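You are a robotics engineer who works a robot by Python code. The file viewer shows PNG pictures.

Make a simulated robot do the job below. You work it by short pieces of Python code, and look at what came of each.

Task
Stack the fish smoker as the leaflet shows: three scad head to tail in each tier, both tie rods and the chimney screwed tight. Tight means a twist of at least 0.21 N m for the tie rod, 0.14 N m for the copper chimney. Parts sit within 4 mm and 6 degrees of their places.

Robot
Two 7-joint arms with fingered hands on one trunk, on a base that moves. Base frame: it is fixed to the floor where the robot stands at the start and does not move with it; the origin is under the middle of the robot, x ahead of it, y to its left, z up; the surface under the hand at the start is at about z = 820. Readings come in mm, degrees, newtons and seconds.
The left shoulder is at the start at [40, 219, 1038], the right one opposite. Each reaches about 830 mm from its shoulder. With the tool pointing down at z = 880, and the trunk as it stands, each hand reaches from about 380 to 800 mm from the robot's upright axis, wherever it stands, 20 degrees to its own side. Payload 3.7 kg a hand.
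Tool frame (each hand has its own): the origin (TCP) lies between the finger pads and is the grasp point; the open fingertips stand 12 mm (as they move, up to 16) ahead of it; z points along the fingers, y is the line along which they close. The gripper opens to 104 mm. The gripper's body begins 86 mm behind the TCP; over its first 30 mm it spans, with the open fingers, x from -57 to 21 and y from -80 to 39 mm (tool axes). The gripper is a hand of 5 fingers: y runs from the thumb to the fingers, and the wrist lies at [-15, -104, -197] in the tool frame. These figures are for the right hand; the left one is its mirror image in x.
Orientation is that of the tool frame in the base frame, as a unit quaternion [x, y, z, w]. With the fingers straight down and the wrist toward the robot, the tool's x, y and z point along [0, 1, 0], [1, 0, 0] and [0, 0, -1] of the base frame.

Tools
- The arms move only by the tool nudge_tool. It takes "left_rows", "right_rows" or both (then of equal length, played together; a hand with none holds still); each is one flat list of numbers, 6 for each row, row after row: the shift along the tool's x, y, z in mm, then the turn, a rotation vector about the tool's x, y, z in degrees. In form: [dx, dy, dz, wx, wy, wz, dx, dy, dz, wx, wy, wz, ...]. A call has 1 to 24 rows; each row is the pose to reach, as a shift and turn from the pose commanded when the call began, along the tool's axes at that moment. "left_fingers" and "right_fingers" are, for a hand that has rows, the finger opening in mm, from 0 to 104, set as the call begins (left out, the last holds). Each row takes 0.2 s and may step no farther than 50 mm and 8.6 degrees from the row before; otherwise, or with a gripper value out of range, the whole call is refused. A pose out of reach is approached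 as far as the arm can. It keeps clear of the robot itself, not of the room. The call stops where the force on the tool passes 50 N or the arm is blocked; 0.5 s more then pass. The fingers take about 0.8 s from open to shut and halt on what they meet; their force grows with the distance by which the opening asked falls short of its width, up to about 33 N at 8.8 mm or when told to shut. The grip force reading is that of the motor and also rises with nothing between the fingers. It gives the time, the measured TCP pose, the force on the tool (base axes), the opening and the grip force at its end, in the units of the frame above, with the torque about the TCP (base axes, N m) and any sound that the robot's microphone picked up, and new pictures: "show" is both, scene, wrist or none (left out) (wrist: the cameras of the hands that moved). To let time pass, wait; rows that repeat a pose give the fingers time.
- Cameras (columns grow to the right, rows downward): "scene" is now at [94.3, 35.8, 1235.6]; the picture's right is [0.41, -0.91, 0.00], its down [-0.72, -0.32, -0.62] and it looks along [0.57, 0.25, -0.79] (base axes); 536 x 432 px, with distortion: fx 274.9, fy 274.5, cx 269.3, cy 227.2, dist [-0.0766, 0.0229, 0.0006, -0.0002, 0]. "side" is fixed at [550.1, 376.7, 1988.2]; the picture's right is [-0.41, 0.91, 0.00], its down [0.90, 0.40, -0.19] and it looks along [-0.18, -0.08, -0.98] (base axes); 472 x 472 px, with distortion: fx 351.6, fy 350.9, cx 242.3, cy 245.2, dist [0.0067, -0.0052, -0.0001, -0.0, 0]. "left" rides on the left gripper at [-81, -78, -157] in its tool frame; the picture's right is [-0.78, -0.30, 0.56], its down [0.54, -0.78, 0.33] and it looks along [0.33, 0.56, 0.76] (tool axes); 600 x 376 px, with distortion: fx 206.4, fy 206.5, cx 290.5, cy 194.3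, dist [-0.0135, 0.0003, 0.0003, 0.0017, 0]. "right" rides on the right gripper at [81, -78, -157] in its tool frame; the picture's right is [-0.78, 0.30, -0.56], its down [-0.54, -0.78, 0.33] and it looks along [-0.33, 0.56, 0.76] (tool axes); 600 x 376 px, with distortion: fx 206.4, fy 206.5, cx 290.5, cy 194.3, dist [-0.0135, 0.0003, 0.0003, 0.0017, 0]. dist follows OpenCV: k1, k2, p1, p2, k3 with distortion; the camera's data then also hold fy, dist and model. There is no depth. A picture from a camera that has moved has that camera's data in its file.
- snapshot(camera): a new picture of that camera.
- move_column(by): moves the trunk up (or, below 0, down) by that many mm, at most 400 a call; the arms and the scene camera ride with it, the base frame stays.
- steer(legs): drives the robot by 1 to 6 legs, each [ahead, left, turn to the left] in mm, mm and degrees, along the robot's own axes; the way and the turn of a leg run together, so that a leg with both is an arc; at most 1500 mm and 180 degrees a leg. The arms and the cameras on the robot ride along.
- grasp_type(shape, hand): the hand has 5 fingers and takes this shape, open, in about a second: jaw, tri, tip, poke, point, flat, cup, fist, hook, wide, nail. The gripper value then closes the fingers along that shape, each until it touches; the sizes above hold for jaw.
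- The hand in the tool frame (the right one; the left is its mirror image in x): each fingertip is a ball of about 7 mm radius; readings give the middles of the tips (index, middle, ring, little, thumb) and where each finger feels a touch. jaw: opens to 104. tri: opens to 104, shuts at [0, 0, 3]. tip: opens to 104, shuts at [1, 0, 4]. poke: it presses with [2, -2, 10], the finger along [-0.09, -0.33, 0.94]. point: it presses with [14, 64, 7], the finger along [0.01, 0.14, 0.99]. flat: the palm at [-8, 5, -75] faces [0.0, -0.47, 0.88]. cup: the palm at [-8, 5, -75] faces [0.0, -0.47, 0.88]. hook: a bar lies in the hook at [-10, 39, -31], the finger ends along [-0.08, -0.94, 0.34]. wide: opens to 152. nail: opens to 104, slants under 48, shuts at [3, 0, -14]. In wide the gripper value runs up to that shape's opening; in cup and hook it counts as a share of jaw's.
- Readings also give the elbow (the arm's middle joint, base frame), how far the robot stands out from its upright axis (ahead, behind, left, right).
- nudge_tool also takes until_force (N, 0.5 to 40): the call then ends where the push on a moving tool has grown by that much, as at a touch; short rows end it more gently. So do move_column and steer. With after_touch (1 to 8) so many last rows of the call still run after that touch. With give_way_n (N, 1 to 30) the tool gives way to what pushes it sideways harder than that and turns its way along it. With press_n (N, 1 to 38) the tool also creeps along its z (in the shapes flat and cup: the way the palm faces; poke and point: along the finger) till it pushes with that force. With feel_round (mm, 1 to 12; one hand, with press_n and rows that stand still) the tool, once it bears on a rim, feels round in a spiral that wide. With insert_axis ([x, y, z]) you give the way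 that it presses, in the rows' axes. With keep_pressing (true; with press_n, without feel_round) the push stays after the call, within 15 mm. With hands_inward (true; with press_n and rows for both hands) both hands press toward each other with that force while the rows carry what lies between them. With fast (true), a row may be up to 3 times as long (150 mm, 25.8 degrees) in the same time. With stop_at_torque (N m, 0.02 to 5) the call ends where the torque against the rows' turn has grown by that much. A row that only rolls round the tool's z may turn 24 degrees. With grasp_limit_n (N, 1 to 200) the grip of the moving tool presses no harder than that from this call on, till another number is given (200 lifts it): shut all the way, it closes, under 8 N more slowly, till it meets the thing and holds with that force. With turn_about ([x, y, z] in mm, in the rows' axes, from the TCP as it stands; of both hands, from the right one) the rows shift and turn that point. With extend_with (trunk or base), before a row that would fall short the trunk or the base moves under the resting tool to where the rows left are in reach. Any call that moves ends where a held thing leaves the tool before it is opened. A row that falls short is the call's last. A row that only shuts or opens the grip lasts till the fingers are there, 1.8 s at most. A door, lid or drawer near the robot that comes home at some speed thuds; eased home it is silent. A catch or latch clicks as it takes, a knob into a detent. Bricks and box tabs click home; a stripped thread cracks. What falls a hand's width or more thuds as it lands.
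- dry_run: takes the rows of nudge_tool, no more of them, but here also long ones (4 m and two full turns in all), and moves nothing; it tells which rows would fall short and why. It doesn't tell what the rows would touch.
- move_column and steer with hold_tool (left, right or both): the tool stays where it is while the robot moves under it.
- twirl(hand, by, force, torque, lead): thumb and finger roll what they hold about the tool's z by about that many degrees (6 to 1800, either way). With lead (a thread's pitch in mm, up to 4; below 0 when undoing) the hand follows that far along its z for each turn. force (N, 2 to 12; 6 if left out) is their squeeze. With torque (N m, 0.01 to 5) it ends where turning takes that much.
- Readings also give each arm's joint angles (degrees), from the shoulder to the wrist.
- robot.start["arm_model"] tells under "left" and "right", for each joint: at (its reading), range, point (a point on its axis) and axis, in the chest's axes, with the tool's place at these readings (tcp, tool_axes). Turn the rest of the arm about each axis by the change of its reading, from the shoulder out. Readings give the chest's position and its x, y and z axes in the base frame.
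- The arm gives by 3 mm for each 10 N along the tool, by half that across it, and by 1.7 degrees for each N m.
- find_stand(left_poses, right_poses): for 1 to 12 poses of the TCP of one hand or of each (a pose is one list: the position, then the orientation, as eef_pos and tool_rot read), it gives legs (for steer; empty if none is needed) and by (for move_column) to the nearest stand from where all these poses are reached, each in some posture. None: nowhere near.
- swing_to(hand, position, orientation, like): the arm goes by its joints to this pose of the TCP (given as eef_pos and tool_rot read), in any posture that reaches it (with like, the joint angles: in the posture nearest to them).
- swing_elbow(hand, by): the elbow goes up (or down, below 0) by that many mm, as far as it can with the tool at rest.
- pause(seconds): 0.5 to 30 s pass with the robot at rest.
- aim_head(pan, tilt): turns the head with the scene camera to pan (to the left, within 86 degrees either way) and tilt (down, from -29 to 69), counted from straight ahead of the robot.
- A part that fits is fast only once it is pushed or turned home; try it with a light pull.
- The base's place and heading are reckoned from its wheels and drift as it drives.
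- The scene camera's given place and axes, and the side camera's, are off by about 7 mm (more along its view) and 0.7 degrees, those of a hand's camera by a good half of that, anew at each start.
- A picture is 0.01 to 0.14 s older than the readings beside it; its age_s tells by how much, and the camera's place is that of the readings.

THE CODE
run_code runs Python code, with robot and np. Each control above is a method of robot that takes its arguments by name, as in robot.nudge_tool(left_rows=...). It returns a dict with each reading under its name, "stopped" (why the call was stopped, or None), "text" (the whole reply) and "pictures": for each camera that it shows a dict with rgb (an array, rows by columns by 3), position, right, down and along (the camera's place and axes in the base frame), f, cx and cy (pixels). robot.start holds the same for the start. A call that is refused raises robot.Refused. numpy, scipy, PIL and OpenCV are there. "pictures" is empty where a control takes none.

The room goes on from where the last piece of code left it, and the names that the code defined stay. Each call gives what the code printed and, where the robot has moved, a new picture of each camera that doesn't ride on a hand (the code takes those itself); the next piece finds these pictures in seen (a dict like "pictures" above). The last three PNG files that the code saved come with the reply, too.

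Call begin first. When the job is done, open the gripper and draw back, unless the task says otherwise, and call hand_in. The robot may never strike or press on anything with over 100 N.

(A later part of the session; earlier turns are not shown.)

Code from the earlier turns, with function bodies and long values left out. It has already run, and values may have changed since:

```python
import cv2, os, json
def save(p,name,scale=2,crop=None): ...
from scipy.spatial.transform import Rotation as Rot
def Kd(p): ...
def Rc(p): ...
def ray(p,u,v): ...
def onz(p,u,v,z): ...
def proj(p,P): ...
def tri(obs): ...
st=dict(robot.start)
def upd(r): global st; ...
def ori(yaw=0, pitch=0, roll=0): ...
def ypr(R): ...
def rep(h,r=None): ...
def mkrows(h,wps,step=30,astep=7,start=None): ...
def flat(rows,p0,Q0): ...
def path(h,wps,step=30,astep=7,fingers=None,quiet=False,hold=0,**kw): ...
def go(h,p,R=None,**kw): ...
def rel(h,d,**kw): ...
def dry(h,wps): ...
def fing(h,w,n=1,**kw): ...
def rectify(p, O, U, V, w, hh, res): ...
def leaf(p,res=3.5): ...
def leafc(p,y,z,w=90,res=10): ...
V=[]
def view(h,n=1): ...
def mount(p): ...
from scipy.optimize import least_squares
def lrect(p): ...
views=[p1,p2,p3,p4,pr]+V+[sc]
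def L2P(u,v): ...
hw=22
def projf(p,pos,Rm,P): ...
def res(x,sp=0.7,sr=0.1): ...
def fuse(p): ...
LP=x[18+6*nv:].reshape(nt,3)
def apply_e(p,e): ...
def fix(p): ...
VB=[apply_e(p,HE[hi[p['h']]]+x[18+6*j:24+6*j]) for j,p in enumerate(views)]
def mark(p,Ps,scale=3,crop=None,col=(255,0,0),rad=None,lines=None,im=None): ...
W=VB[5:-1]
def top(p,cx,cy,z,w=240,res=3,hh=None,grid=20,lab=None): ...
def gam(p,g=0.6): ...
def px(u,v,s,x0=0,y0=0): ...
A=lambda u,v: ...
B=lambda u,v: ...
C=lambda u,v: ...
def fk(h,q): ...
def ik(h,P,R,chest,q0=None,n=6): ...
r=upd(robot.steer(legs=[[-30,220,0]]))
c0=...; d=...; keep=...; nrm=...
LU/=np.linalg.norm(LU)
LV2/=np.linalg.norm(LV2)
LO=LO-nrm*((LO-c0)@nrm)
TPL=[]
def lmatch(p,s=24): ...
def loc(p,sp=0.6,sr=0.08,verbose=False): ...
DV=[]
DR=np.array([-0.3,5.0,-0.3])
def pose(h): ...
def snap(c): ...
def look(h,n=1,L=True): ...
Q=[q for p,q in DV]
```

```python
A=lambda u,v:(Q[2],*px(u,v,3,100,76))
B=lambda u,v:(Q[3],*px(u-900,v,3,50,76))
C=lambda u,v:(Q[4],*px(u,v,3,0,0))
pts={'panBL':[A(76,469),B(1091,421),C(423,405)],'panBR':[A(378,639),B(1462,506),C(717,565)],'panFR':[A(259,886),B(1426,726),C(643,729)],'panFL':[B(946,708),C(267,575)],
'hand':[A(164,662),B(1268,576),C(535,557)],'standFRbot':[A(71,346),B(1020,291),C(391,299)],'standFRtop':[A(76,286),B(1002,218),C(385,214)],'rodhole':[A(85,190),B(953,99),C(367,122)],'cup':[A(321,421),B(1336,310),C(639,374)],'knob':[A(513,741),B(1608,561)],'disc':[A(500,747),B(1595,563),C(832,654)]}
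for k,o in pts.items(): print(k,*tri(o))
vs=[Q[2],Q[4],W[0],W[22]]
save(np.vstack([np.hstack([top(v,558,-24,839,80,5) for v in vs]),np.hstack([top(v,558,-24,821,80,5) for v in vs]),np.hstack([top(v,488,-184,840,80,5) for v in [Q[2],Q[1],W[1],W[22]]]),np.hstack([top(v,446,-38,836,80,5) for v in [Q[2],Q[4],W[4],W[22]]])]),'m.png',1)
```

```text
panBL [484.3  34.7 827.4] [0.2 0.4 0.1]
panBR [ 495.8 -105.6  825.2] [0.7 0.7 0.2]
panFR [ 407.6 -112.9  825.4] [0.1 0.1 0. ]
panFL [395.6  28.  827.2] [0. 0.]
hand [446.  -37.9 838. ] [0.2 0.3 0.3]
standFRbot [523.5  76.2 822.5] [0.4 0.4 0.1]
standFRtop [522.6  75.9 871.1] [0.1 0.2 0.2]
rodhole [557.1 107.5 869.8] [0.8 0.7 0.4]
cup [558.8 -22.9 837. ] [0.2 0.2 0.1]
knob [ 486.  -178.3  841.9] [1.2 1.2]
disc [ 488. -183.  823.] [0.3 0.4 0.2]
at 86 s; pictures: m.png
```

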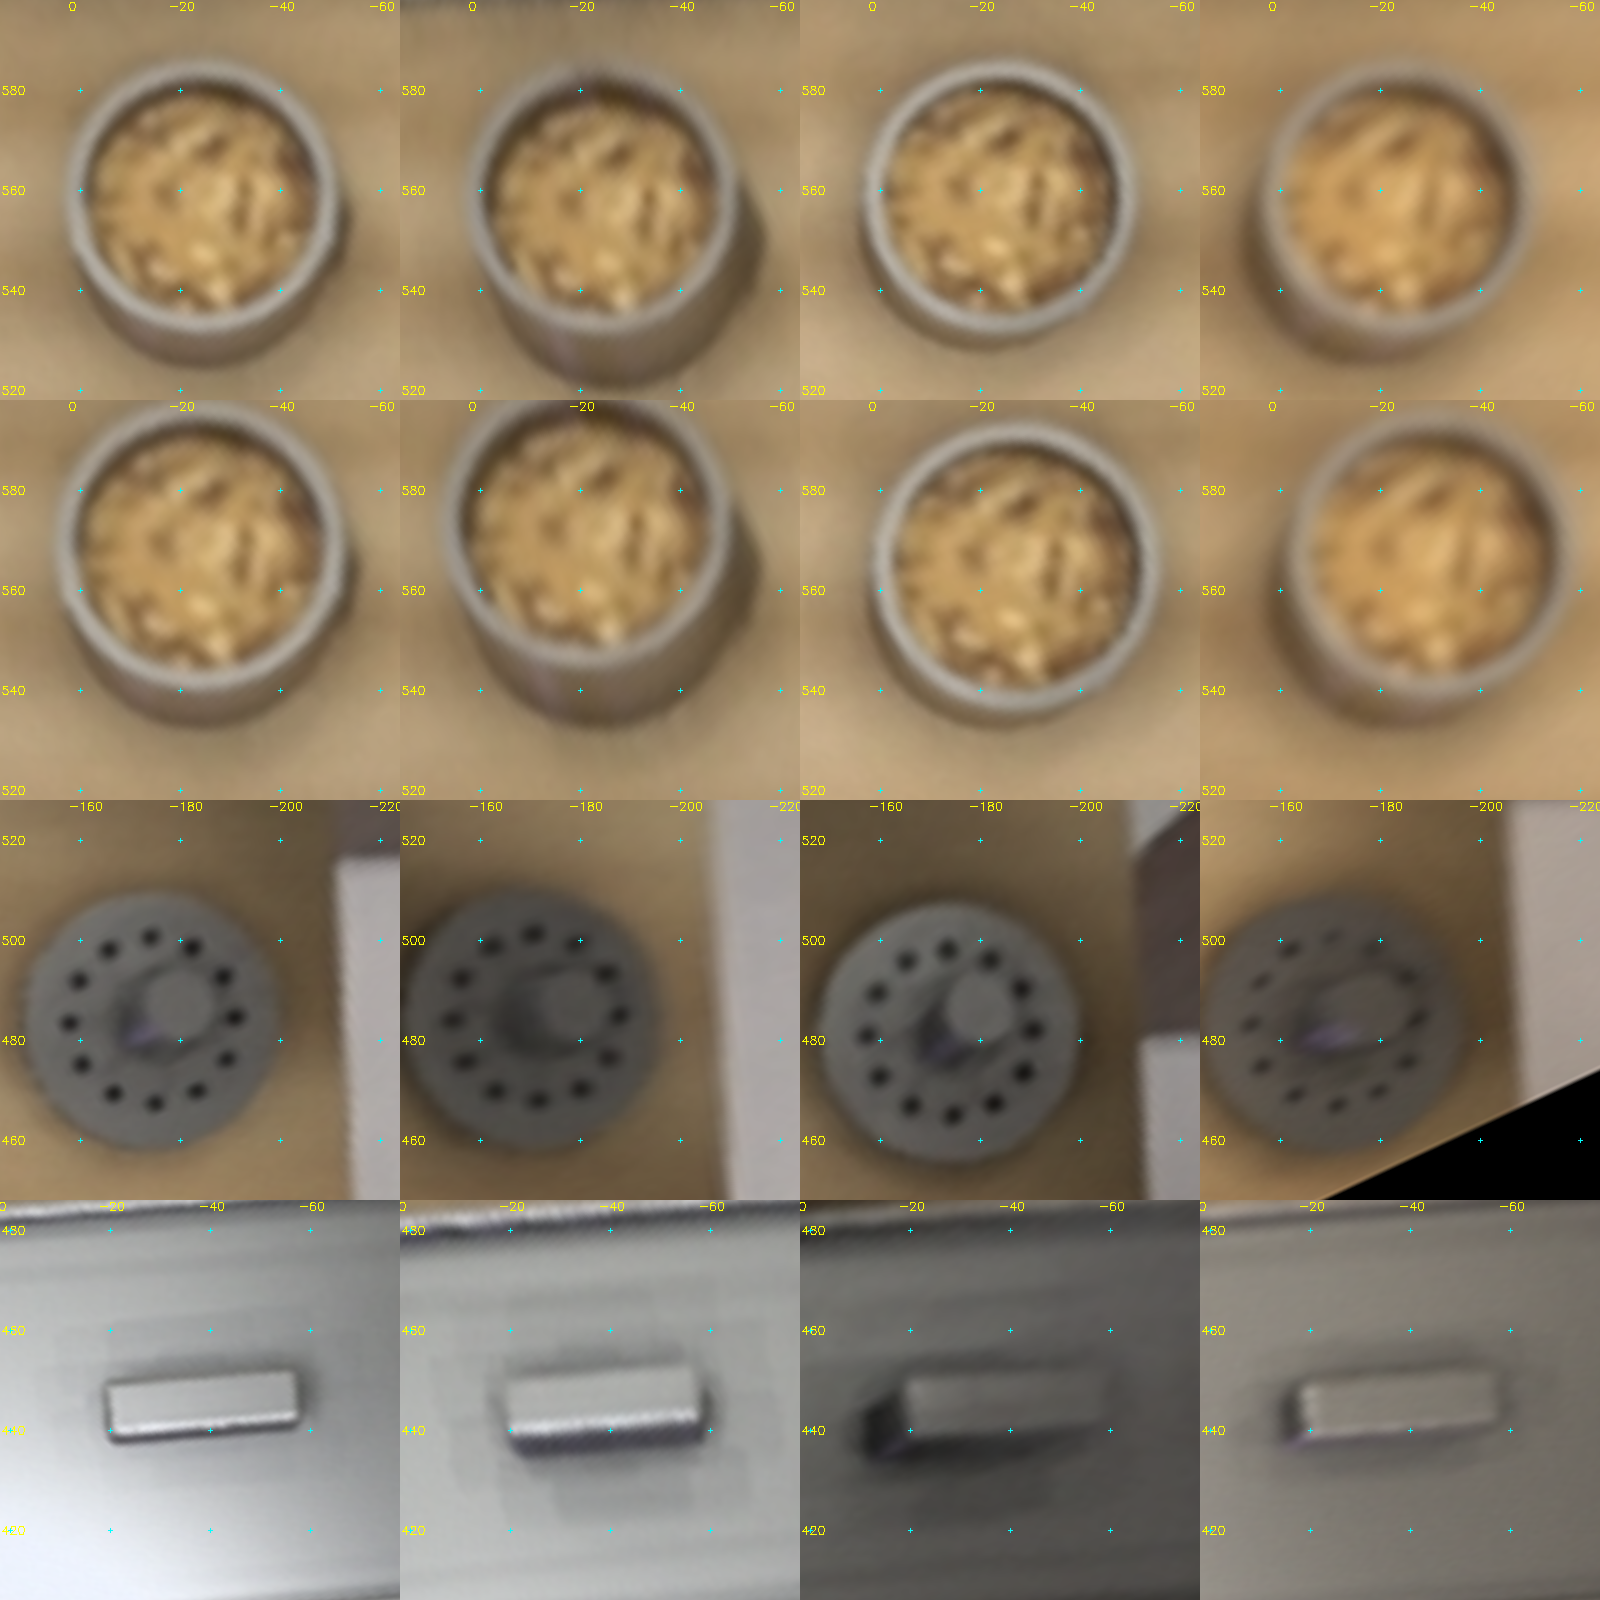

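```python
r=upd(robot.grasp_type(shape='tri',hand='right'));print(st['right_fingertips'])
path('right',[([480,-80,960],ori(0)),([558,-24,900],ori(0))],fingers=68,hold=1);print(st['right_fingertips'],st['right_joint angles'])
p=look('right')
def circ(c,r,n=36): a=np.linspace(0,2*np.pi,n+1);return np.array(c)+r*np.stack([np.cos(a),np.sin(a),0*a],1)
def tipsw(p): return p['tp']+p['tR'].apply(p['tips'])
print(tipsw(p))
save(mark(p,tipsw(p),3,(100,50,500,376),rad=7,lines=[circ([559.2,-24.2,839],26.5)]),'m.png',1)
```

```text
[[9.2, 58.0, 3.4], [-9.0, 58.0, 4.1], [-24.9, -8.2, -52.0], [-35.8, -8.7, -58.4], [0.1, -59.7, 1.3]]
right t 89.4 pos [557.4 -23.8 899.1] ypr [-0.2 -0.3 -0.2] F [-0.5, 0.2, -0.4] T [-0.01, 0.03, 0.02] w 68.6 gf 0.1 stop None
[[9.2, 41.6, 4.7], [-9.0, 41.7, 3.9], [-24.8, -7.0, -54.9], [-36.6, -7.9, -61.2], [1.2, -41.5, 2.5]] [100.3, 49.0, -105.1, 94.6, 66.5, -58.0, 54.9]
[[599.5 -13.8 893.1]
 [599.5 -32.  893.9]
 [551.  -47.5 953. ]
 [550.1 -59.3 959.3]
 [516.4 -21.5 895.7]]
at 90 s; pictures: scene, side, m.png
```

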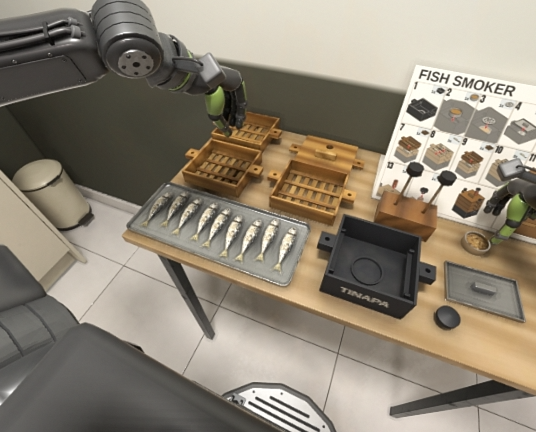

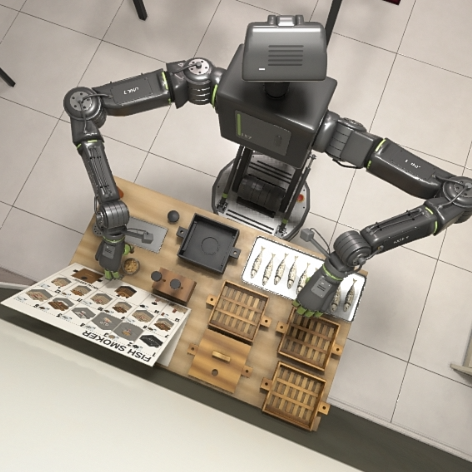

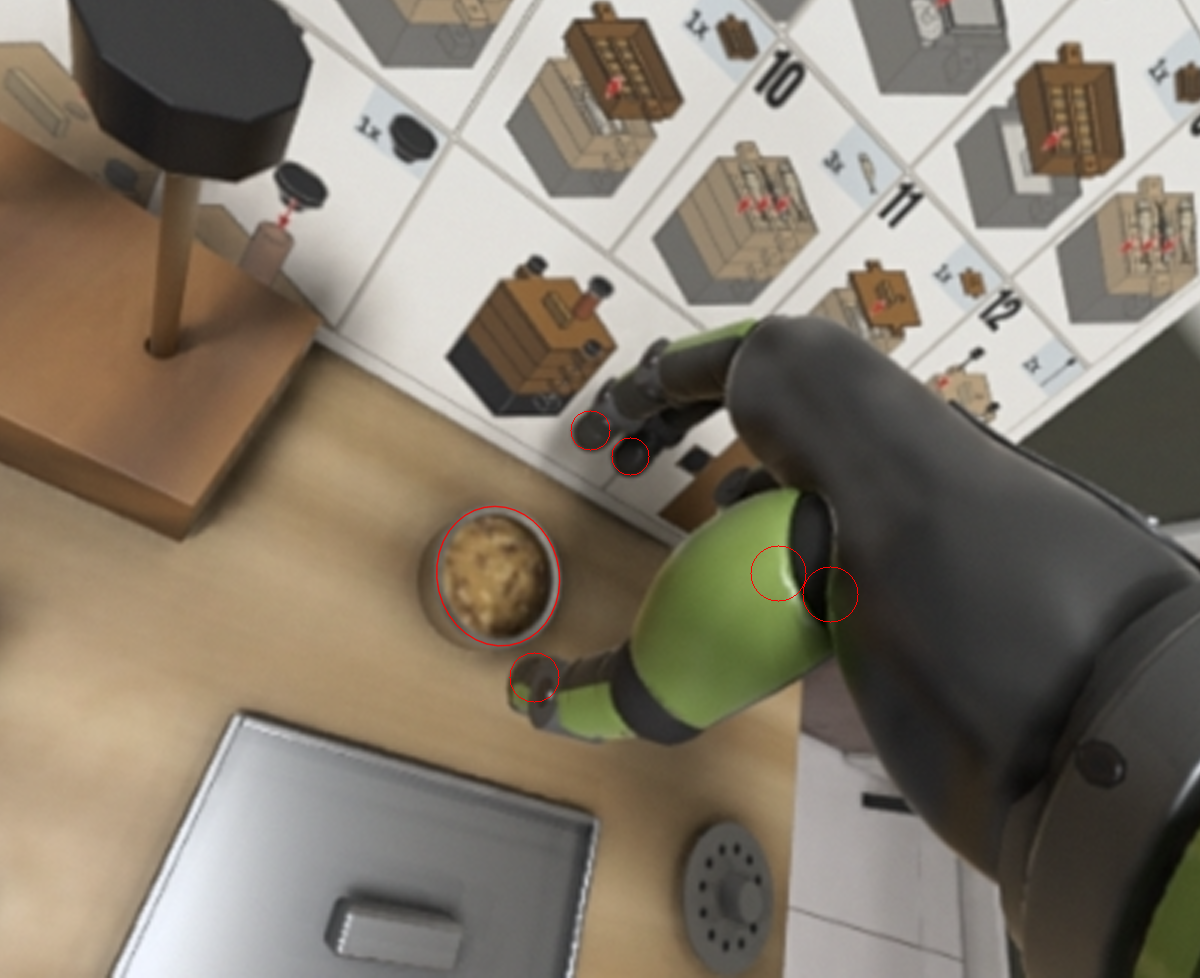

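```python
def path(h,wps,step=30,astep=7,fingers=None,quiet=False,hold=0,frm=None,**kw):
    s0=(frm['tp'],frm['tR']) if frm is not None else pose(h)
    rows=mkrows(h,wps,step,astep,s0); rows+= [rows[-1]]*hold
    p0,Q0=s0
    while rows:
        ch,rows=rows[:24],rows[24:]
        a={h+'_rows':flat(ch,p0,Q0)}
        if fingers is not None: a[h+'_fingers']=float(fingers); fingers=None
        r=upd(robot.nudge_tool(**a,**kw))
        p0,Q0=ch[-1]
        if r['stopped']: break
    if not quiet or r['stopped']: rep(h)
    extra(r)
    return r
KNOWN=('time_s','left_eef','left_tool','left_wrist','left_grip','left_finger_','left_shape','left_fingertips','left_joint','left_elbow','right_eef','right_tool','right_wrist','right_grip','right_finger_','right_shape','right_fingertips','right_joint','right_elbow','trunk travel','robot x','stands out','chest','head pan','right joints allow','left joints allow')
def extra(r):
    for l in r['text'].split('\n'):
        if l.strip() and not l.startswith(KNOWN): print('   >',l)
def fing(h,w,n=1,**kw):
    r=upd(robot.nudge_tool(**{h+'_rows':[0.]*6*n,h+'_fingers':float(w)},**kw)); rep(h); extra(r); return r
def rel(h,d,**kw): return go(h,pose(h)[0]+np.array(d,float),**kw)
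go('right',[559.2,-24.2,837.5],ori(0),frm=p,step=12,until_force=4)
fing('right',30,grasp_limit_n=10);print(st['right_fingertips'])
rel('right',[0,0,25],step=8,hold=2)
p=look('right');print(p['tp'])
save(mark(p,tipsw(p),4,(200,120,400,320),rad=7,lines=[circ(p['tp']+[0,0,1.5],26.5)]),'m.png',1)
```

```text
right t 92.8 pos [560.  -23.6 838.7] ypr [ 0.3  0.1 -0.1] F [-1.2, -0.7, -0.8] T [0.02, 0.0, 0.0] w 68.6 gf 0.0 stop None
right t 94.1 pos [559.8 -23.7 838.4] ypr [ 0.3 -0.   0. ] F [0.2, 0.1, 0.5] T [0.02, 0.0, 0.01] w 46.9 gf 10.1 stop None
   > left_mean force: [0.07, -0.14, 0.08]
   > right_mean force: [-0.03, -0.04, 0.44]
   > right_touch: [[6.8, 26.4, 3.8], [-8.6, 25.9, 3.6], -, -, [0.1, -25.7, 4.4]]
[[9.1, 30.8, 4.0], [-8.8, 31.0, 4.6], [-25.0, -8.3, -59.9], [-36.2, -7.6, -66.4], [0.6, -30.7, 3.0]]
right t 95.4 pos [558.6 -25.3 863.1] ypr [ 0.2 -0.1 -0.1] F [0.0, 0.1, -0.6] T [-0.01, 0.0, 0.03] w 45.5 gf 9.8 stop None
   > left_mean force: [-0.34, -0.49, -0.02]
   > right_mean force: [0.21, -0.17, -0.47]
   > right_touch: [[6.8, 25.8, 5.2], [-7.6, 26.0, 4.1], -, -, [1.1, -26.1, 2.7]]
[559.  -25.4 863. ]
at 96 s; pictures: scene, side, m.png
```

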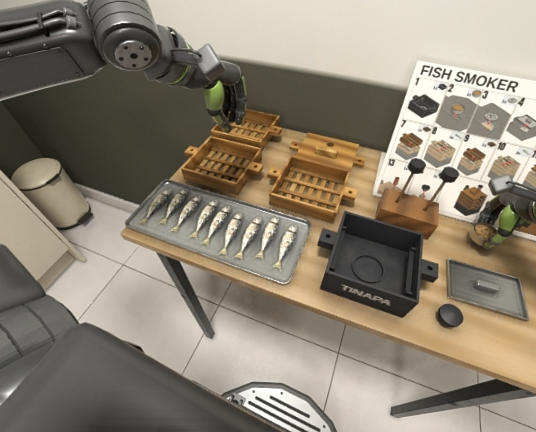

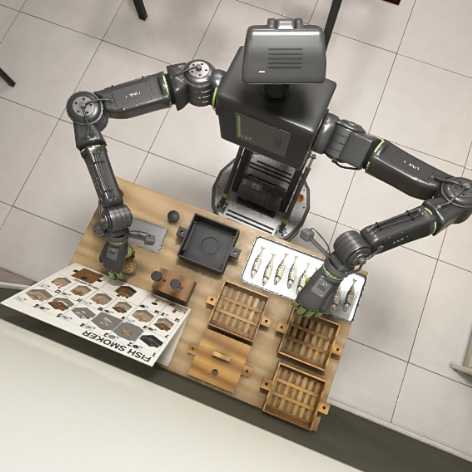

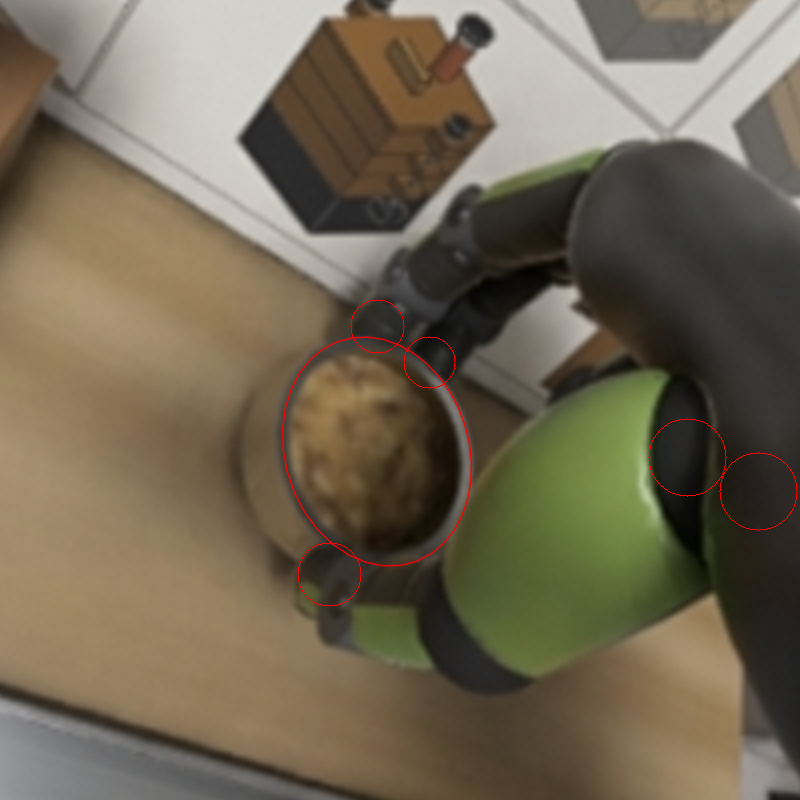

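```python
BC=np.array([390.3,183.7]);BY=2.8
def bp(a,b,z): 
    c,s=np.cos(np.radians(BY)),np.sin(np.radians(BY));return np.array([BC[0]+c*a-s*b,BC[1]+s*a+c*b,z])
path('right',[([540,-25,940],ori(0)),([430,20,945],ori(5)),([390,184,945],ori(10))],step=22,hold=1);print(st['right_joint angles'],st['right_elbow'])
go('right',[390.5,184,865],ori(10),step=12,until_force=4)
p=look('right');print(p['tp'])
def sq(z,s=75): return [bp(a,b,z) for a,b in((s,s),(s,-s),(-s,-s),(-s,s),(s,s))]
save(mark(gam(p),[],3,(50,50,450,376),lines=[circ(p['tp']+[0,0,1.],26.5),circ(bp(0,0,828),28),sq(891)]),'m.png',1)
```

```text
right t 100.2 pos [390.8 184.9 944.5] ypr [ 9.6  0.1 -0.1] F [-0.2, -0.3, 0.6] T [0.0, -0.01, -0.03] w 45.4 gf 10.1 stop None
   > right_touch: [[7.2, 26.0, 4.5], [-8.5, 26.1, 4.1], -, -, [0.6, -25.9, 3.5]]
[110.5, 29.4, -100.2, 124.3, 67.2, -77.7, 89.8] [281.2, -142.9, 1187.7]
right t 103.8 pos [389.8 184.7 864.8] ypr [10.1 -0.2  0. ] F [-0.5, -0.3, 0.4] T [0.02, 0.0, 0.02] w 45.4 gf 9.3 stop None
   > right_touch: [[6.9, 25.3, 3.9], [-7.4, 25.7, 4.8], -, -, [-0.6, -25.3, 3.2]]
[390.2 184.2 865.6]
at 104 s; pictures: scene, side, m.png
```

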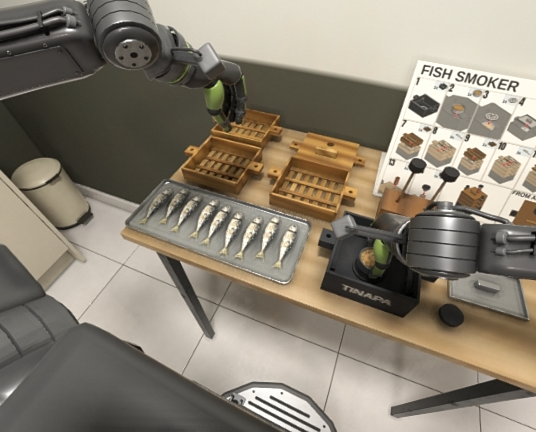

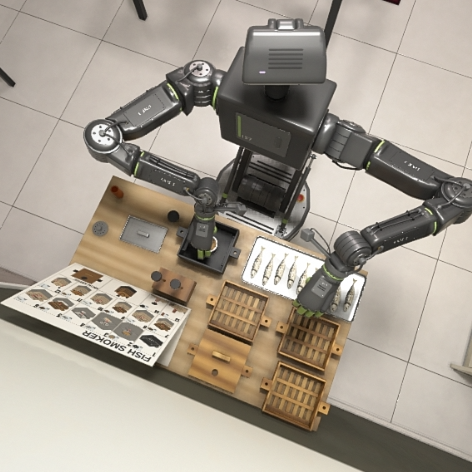

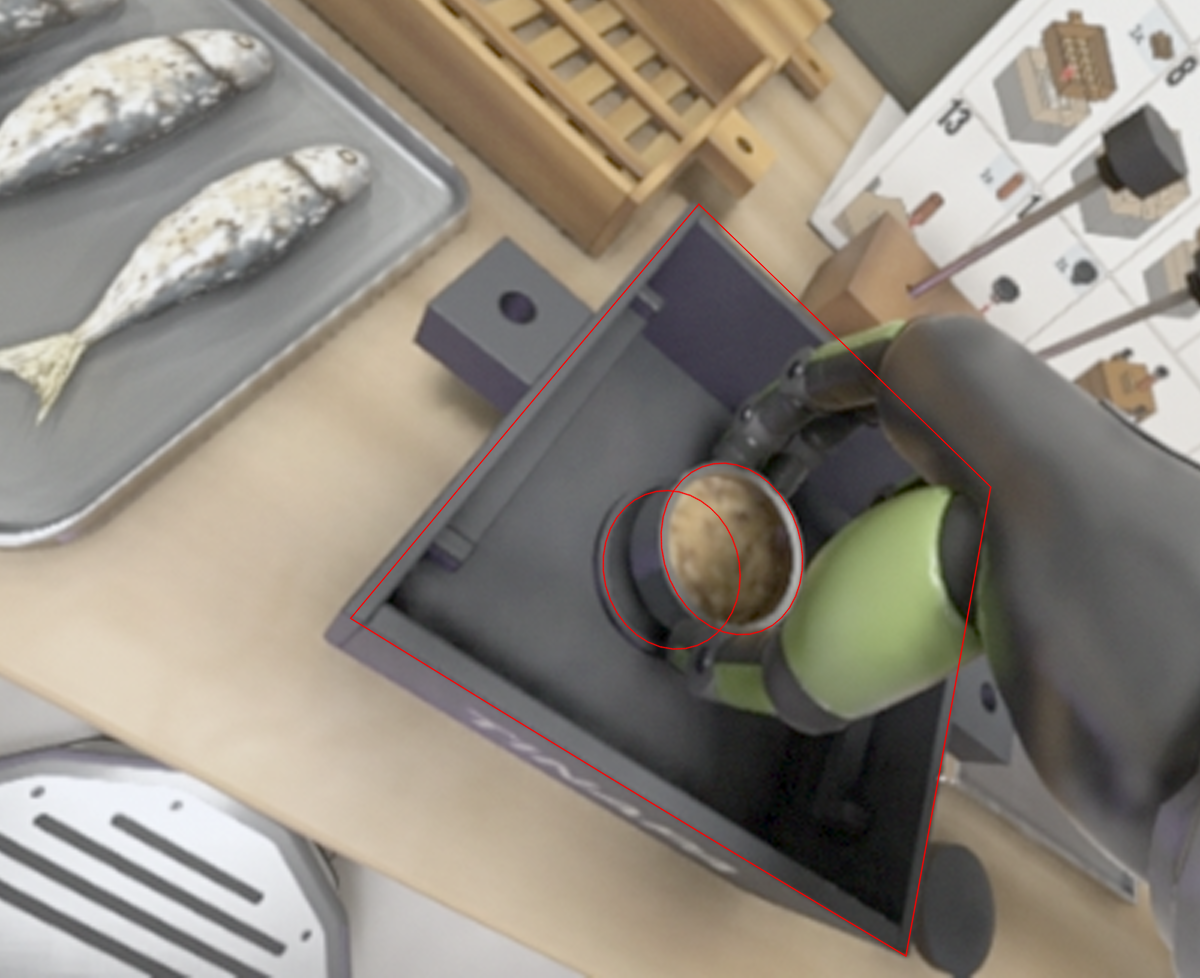

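```python
go('right',[390.4,183.8,836],ori(10),frm=p,step=2.5,until_force=3)
p=look('right');print(p['tp'],st['right_wrist_force'])
save(mark(gam(p),[],6,(220,180,360,300),lines=[circ(p['tp']+[0,0,1.],26.5),circ(bp(0,0,828),28)]),'m.png',1)
```

```text
right t 106.8 pos [390.5 184.1 846.1] ypr [10.1 -0.2  0. ] F [0.4, -0.1, 0.6] T [0.0, -0.04, -0.03] w 45.5 gf 9.8 stop stopped in row 10 (right hand): the force on the tool changed by as much as was asked; the commanded pose now lies on the row's line, as far along as the tool got
   > right_touch: [[7.9, 25.8, 4.0], [-7.7, 25.3, 4.8], -, -, [-0.4, -25.8, 2.9]]
   > stopped in row 10 (right hand): the force on the tool changed by as much as was asked; the commanded pose now lies on the row's line, as far along as the tool got
[391.  184.1 846.5] [0.3, 0.9, 0.6]
at 107 s; pictures: scene, side, m.png
```

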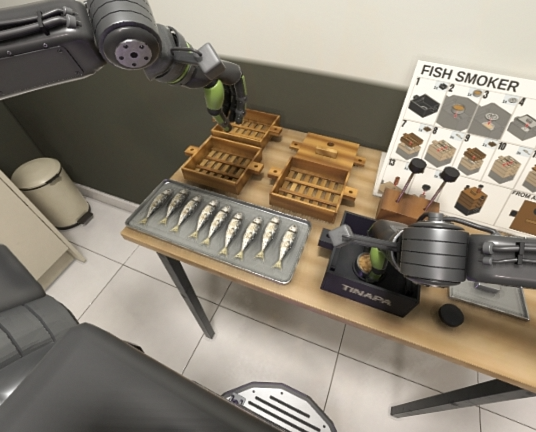

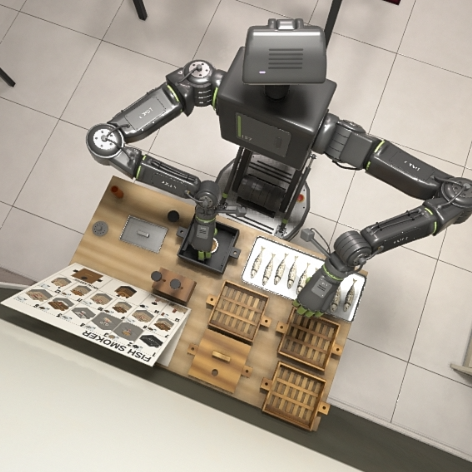

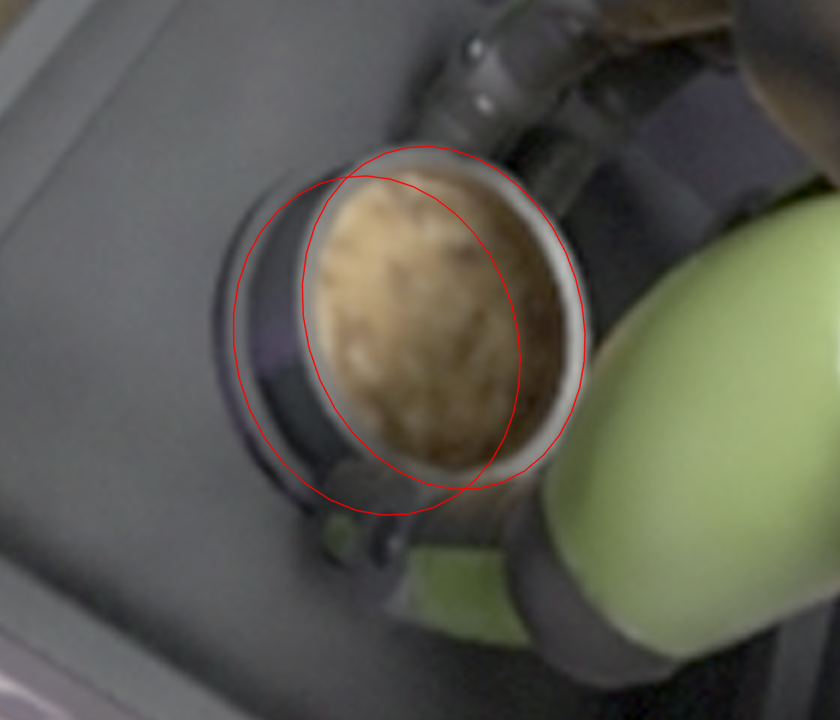

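```python
A=lambda u,v:(W[5],*px(u,v,4,20,140))
B=lambda u,v:(W[6],*px(u-1040,v,4,80,90))
C=lambda u,v:(W[16],*px(u,v,4,330,100))
print(tri([A(637,222),B(1584,347)]),tri([A(215,410),B(1203,340)]))
print(onz(*C(366,306),825),onz(*C(366,306),829),bp(71,-71,0),onz(*A(637,222),825),onz(*A(637,222),829),bp(71,71,0))
save(np.vstack([np.hstack([top(gam(v),390,184,z,80,6) for v in (W[5],W[16],W[7])]) for z in (826,830)]),'m.png',1)
save(np.hstack([top(gam(p),390,184,z,80,8) for z in (830,847.5)]),'m2.png',1)
```

```text
(array([458.8, 260.7, 825.8]), array([0.4, 0.4])) (array([321.5, 246.3, 842.2]), array([1.8, 1.8]))
[465.1 112.9 825. ] [463.5 115.  829. ] [464.7 116.3   0. ] [458.7 260.8 825. ] [456.9 259.3 829. ] [457.7 258.1   0. ]
at 107 s; pictures: m.png, m2.png
```

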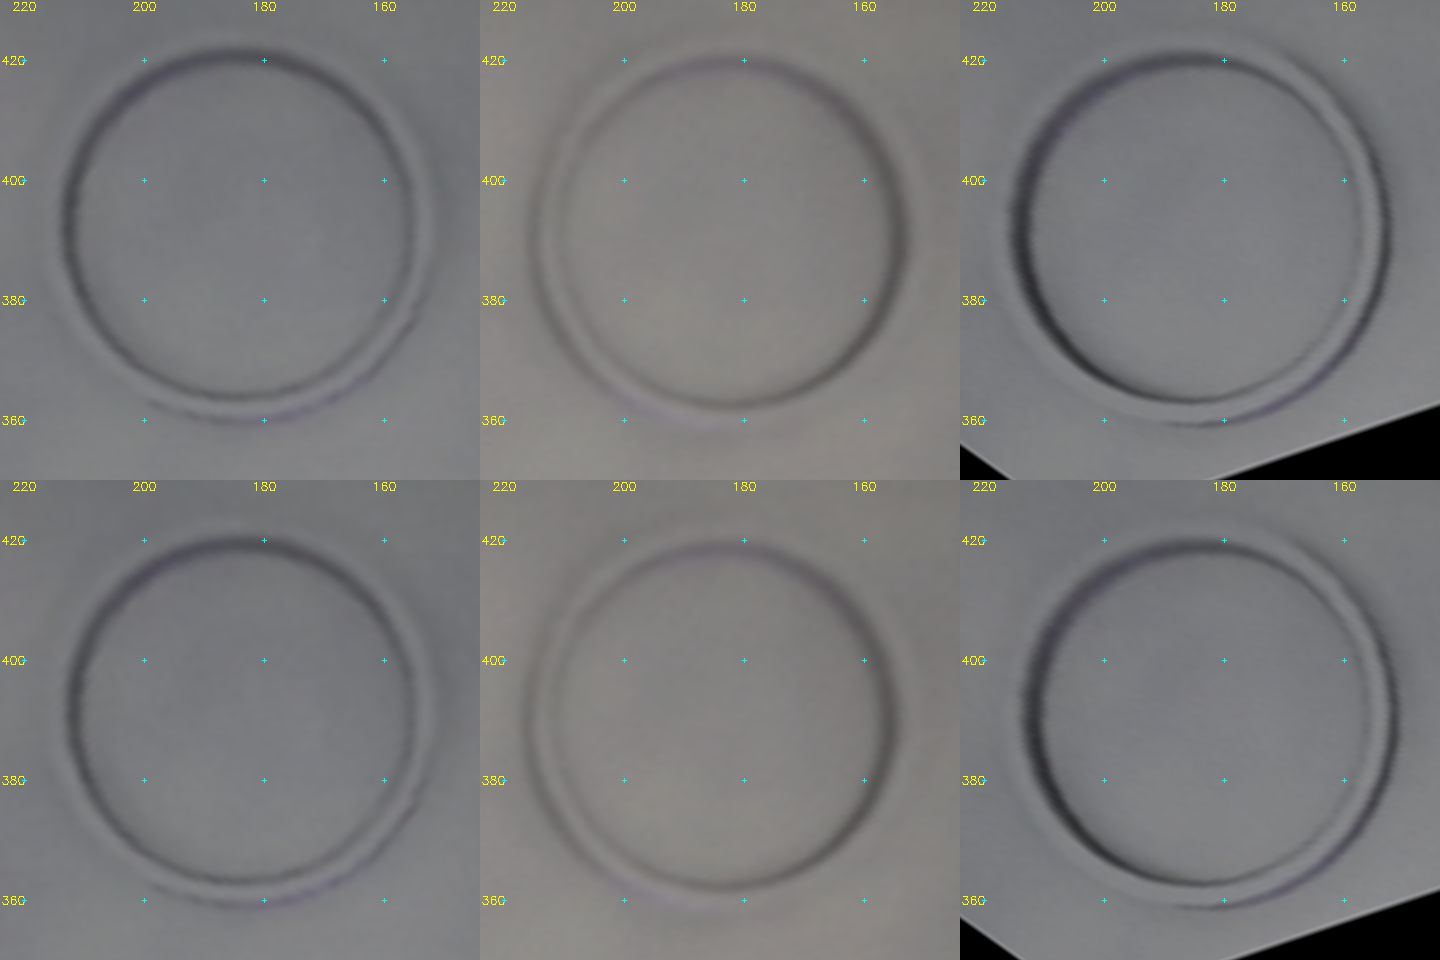

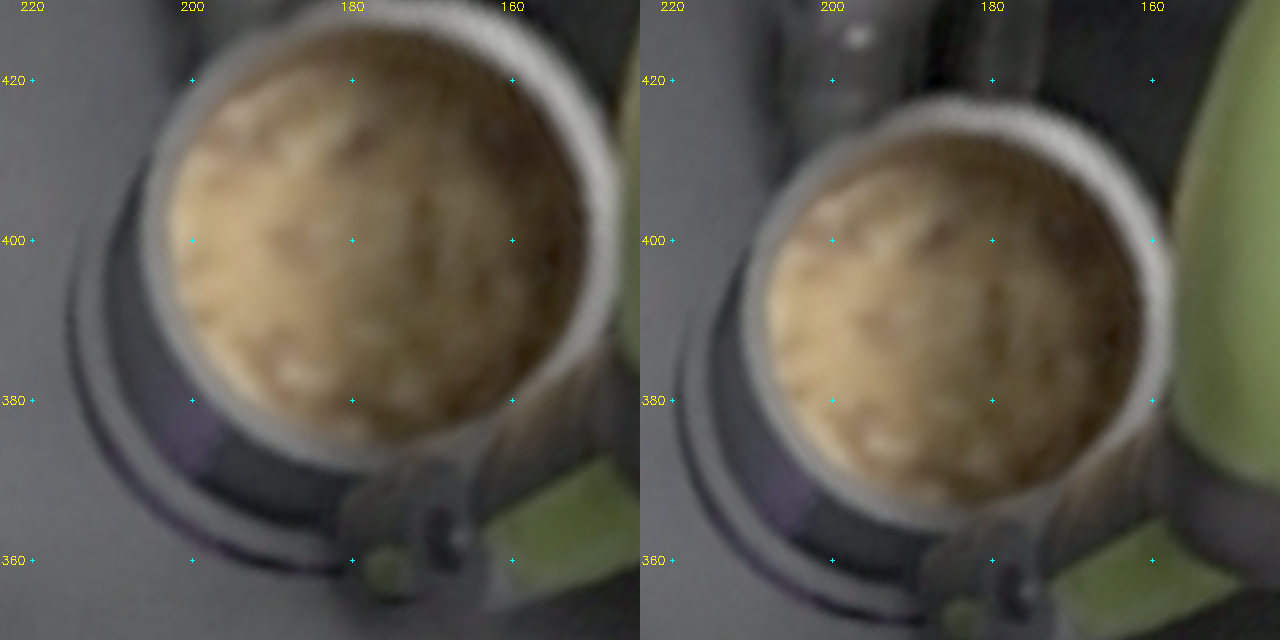

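```python
rows=[]
for a in np.linspace(0,2*np.pi,13): rows+=[1.3*np.cos(a),1.3*np.sin(a),0,0,0,0]
rows=[0]*12+rows+[0]*18
r=upd(robot.nudge_tool(right_rows=[float(x) for x in rows],press_n=3));rep('right');extra(r)
p=look('right');print(p['tp'],st['right_wrist_force'])
save(np.hstack([top(gam(p),390,184,z,80,8) for z in (830,844)]),'m2.png',1)
```

```text
right t 111.0 pos [390.4 184.8 845.2] ypr [10.1 -0.2  0. ] F [-0.5, 0.2, 2.7] T [0.02, 0.0, -0.02] w 45.3 gf 10.4 stop None
   > left_mean force: [0.51, 0.09, -0.27]
   > right_mean force: [-0.33, -0.44, 3.52]
   > right_touch: [[7.4, 25.8, 5.4], [-7.9, 25.7, 3.9], -, -, [-1.4, -25.8, 3.4]]
[390.5 184.8 846.1] [-1.1, -0.7, 2.8]
at 112 s; pictures: scene, side, m2.png
```

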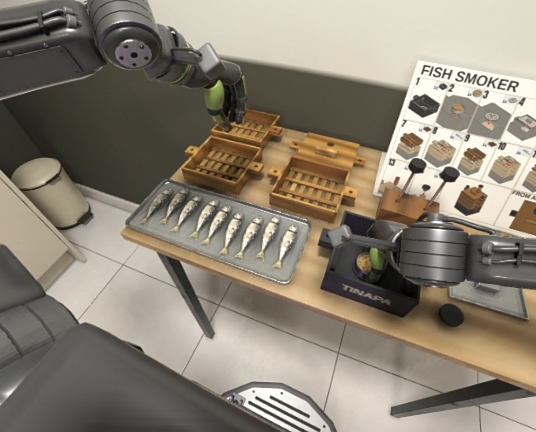

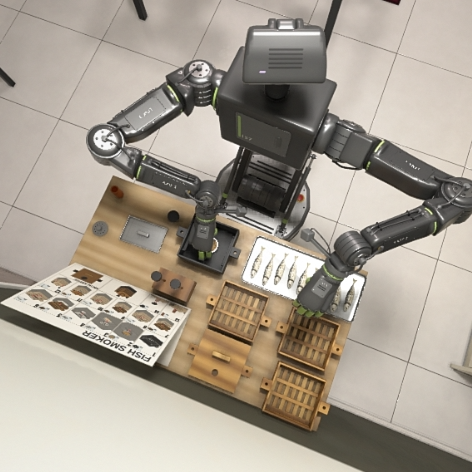

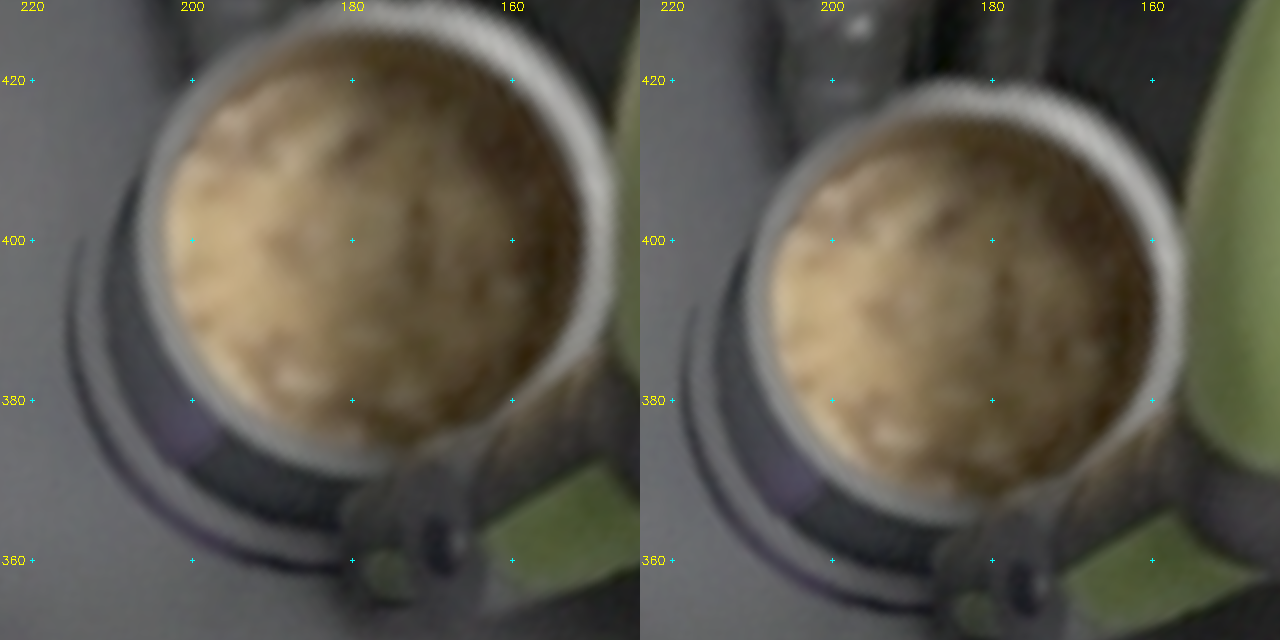

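```python
def meanF(h,s=0.8):
    r=upd(robot.pause(seconds=s)); return np.array(r.get(h+'_mean force',r[h+'_wrist_force']))
def nud(h,d,n=1,hold=0,**kw):
    # shift by d (base axes) from the commanded pose
    Rq=pose(h)[1];rows=[]
    for i in list(range(1,n+1))+[n]*hold: rows+=list(Rq.inv().apply(np.array(d,float)*i/n))+[0,0,0]
    return upd(robot.nudge_tool(**{h+'_rows':[float(x) for x in rows]},**kw))
nud('right',[0,0,1.6]);print(meanF('right'))
for d in ([2.3,0,0],[-2.3,0,0],[0,2.3,0],[0,-2.3,0]):
    nud('right',d,2);print(d,meanF('right'),pose('right')[0]);nud('right',-np.array(d),1)
```

```text
[0.1 0.  0. ]
[2.3, 0, 0] [-2.8 -0.2  0.2] [392.1 183.9 846.7]
[-2.3, 0, 0] [ 1.7  0.  -0.2] [389.4 184.2 847. ]
[0, 2.3, 0] [-0.5 -2.  -0.1] [391.3 186.  846.9]
[0, -2.3, 0] [ 0.9  2.2 -0. ] [390.9 180.1 847.7]
at 121 s; pictures: scene, side
```

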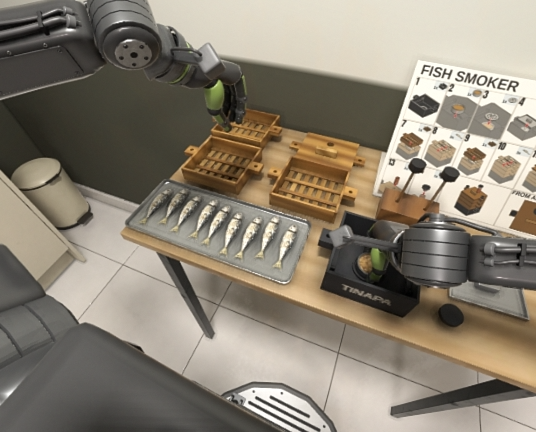

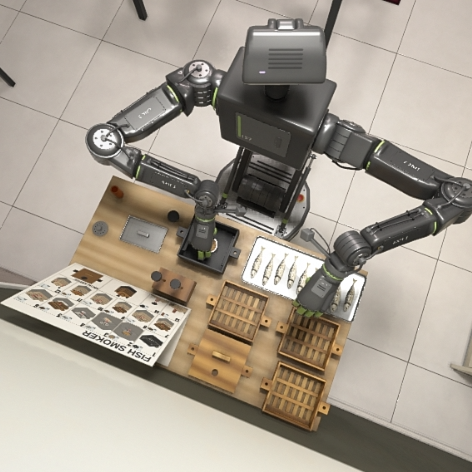

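```python
nud('right',[0,0,-0.7]);fing('right',62,2)
go('right',[390,184,945],ori(10),step=15)
p=look('right');pc1=p
path('right',[([440,0,950],ori(0)),([487,-181,900],ori(0)),([487,-181,870],ori(0))],fingers=34,hold=1)
p=look('right');print(p['tp'],p.get('e'))
save(np.hstack([top(p,487,-181,z,80,6) for z in (824,841)]+[top(gam(pc1),390,184,847,80,6)]),'m2.png',1)
save(mark(p,tipsw(p),4,(200,120,400,320),rad=7,lines=[circ([487.5,-181.5,825],27),circ([487.5,-181.5,841],7)]),'m.png',1)
```

```text
right t 123.0 pos [390.2 183.5 846. ] ypr [10.1 -0.2  0. ] F [-0.4, -0.2, 0.4] T [0.0, -0.01, 0.0] w 61.9 gf 0.1 stop None
   > left_mean force: [-0.1, -0.17, -0.18]
   > right_mean force: [-0.05, -0.08, 0.34]
right t 124.9 pos [389.  183.6 944.6] ypr [10.1 -0.2  0. ] F [-0.3, -0.1, 0.4] T [0.02, -0.01, -0.03] w 61.9 gf 0.0 stop None
right t 129.5 pos [ 488.3 -180.2  870.1] ypr [ 0.2  0.2 -0.2] F [-0.3, 1.2, -1.0] T [-0.02, 0.0, 0.01] w 33.0 gf 0.2 stop None
[ 488.1 -180.1  870.3] [ 0.2  0.3  0.1  0.1 -0.  -0. ]
at 130 s; pictures: scene, side, m2.png, m.png
```

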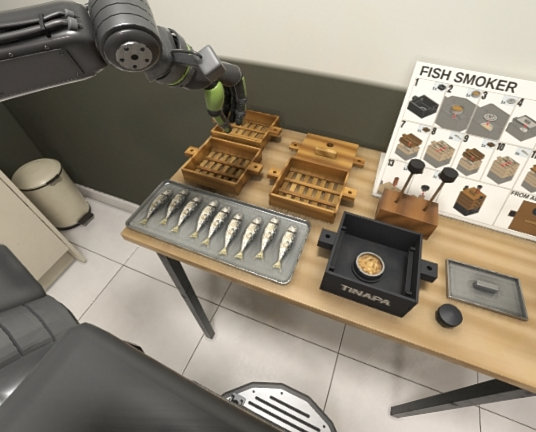

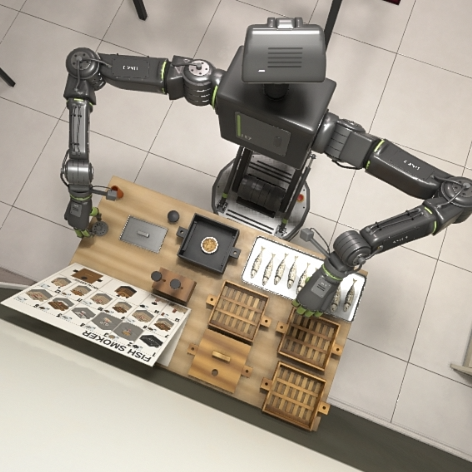

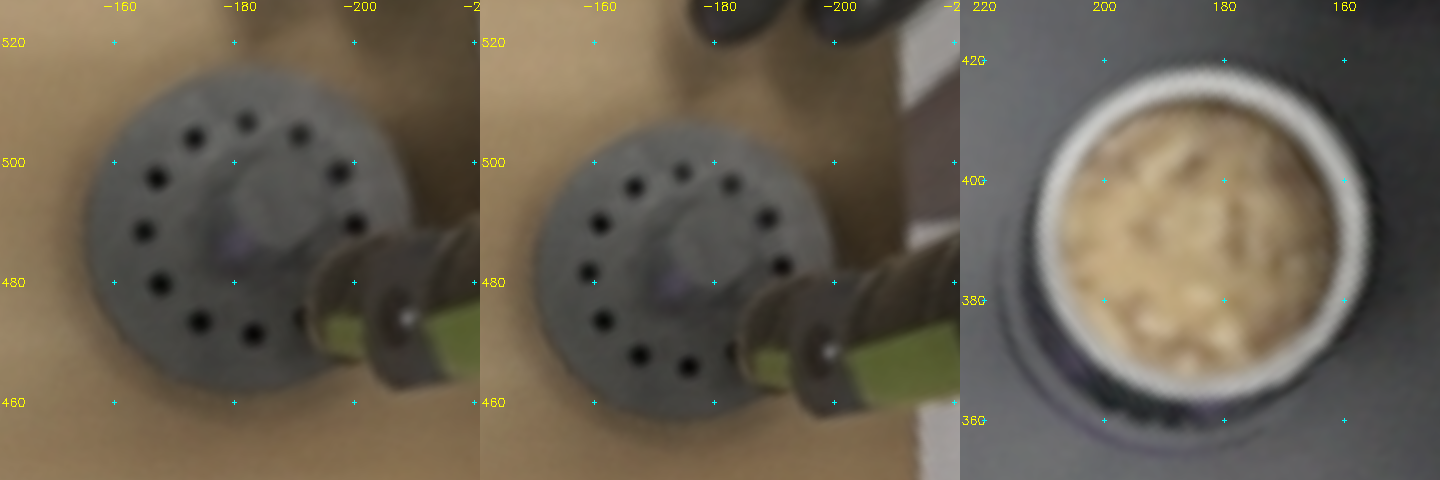

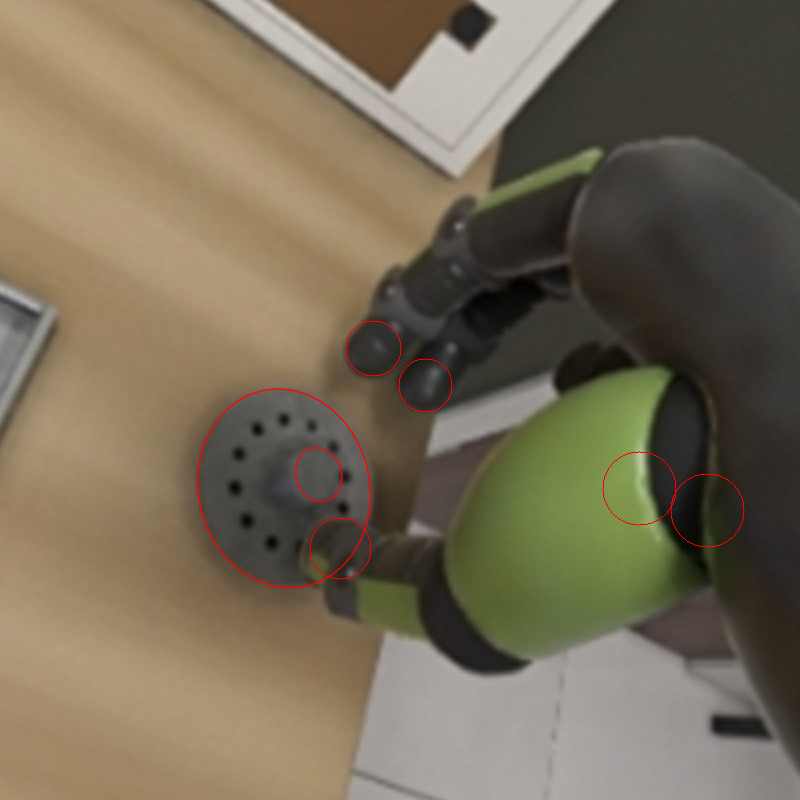

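```python
go('right',[486.2,-180.6,848],ori(0),frm=p,step=10,fingers=28)
nud('right',[0,0,-14],7,until_force=2);rep('right')
nud('right',[0,0,1.0])
fing('right',0,grasp_limit_n=8);print(st['right_fingertips']);zg=pose('right')[0][2]
nud('right',[0,0,30],4,2);rep('right')
p=look('right');print(p['tp'])
save(mark(p,tipsw(p),5,(220,160,360,300),rad=7,lines=[circ(p['tp']+[1,0,828-zg],27)]),'m.png',1)
```

```text
right t 130.9 pos [ 487.  -179.6  847.3] ypr [ 0.2  0.2 -0. ] F [0.0, 0.4, 0.6] T [-0.01, 0.01, -0.01] w 28.5 gf 0.0 stop None
right t 132.9 pos [ 485.  -180.   836.9] ypr [ 0.2  0.2 -0.1] F [-0.2, 0.6, 0.8] T [0.01, 0.0, -0.04] w 30.0 gf 0.0 stop stopped in row 7 (right hand): the force on the tool changed by as much as was asked; the commanded pose now lies on the row's line, as far along as the tool got
right t 135.1 pos [ 485.6 -179.7  837.9] ypr [ 0.2  0.2 -0. ] F [0.5, 0.4, 0.8] T [-0.02, -0.01, -0.02] w 7.3 gf 3.7 stop None
   > left_mean force: [-0.08, 0.06, 0.07]
   > right_mean force: [0.33, 0.04, 0.28]
   > right_touch: [[3.6, 2.0, 4.0], -, -, -, [-1.8, -8.9, 2.9]]
[[8.0, 5.0, 3.9], [-9.1, 9.4, 4.1], [-25.5, -7.3, -54.6], [-35.8, -8.1, -61.9], [-0.4, -15.6, 2.8]]
right t 136.6 pos [ 485.3 -181.1  867.8] ypr [ 0.2  0.2 -0. ] F [-0.3, -0.4, -0.5] T [-0.03, 0.0, -0.02] w 7.3 gf 5.5 stop None
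[ 486.6 -179.8  867.8]
at 137 s; pictures: scene, side, m.png
```

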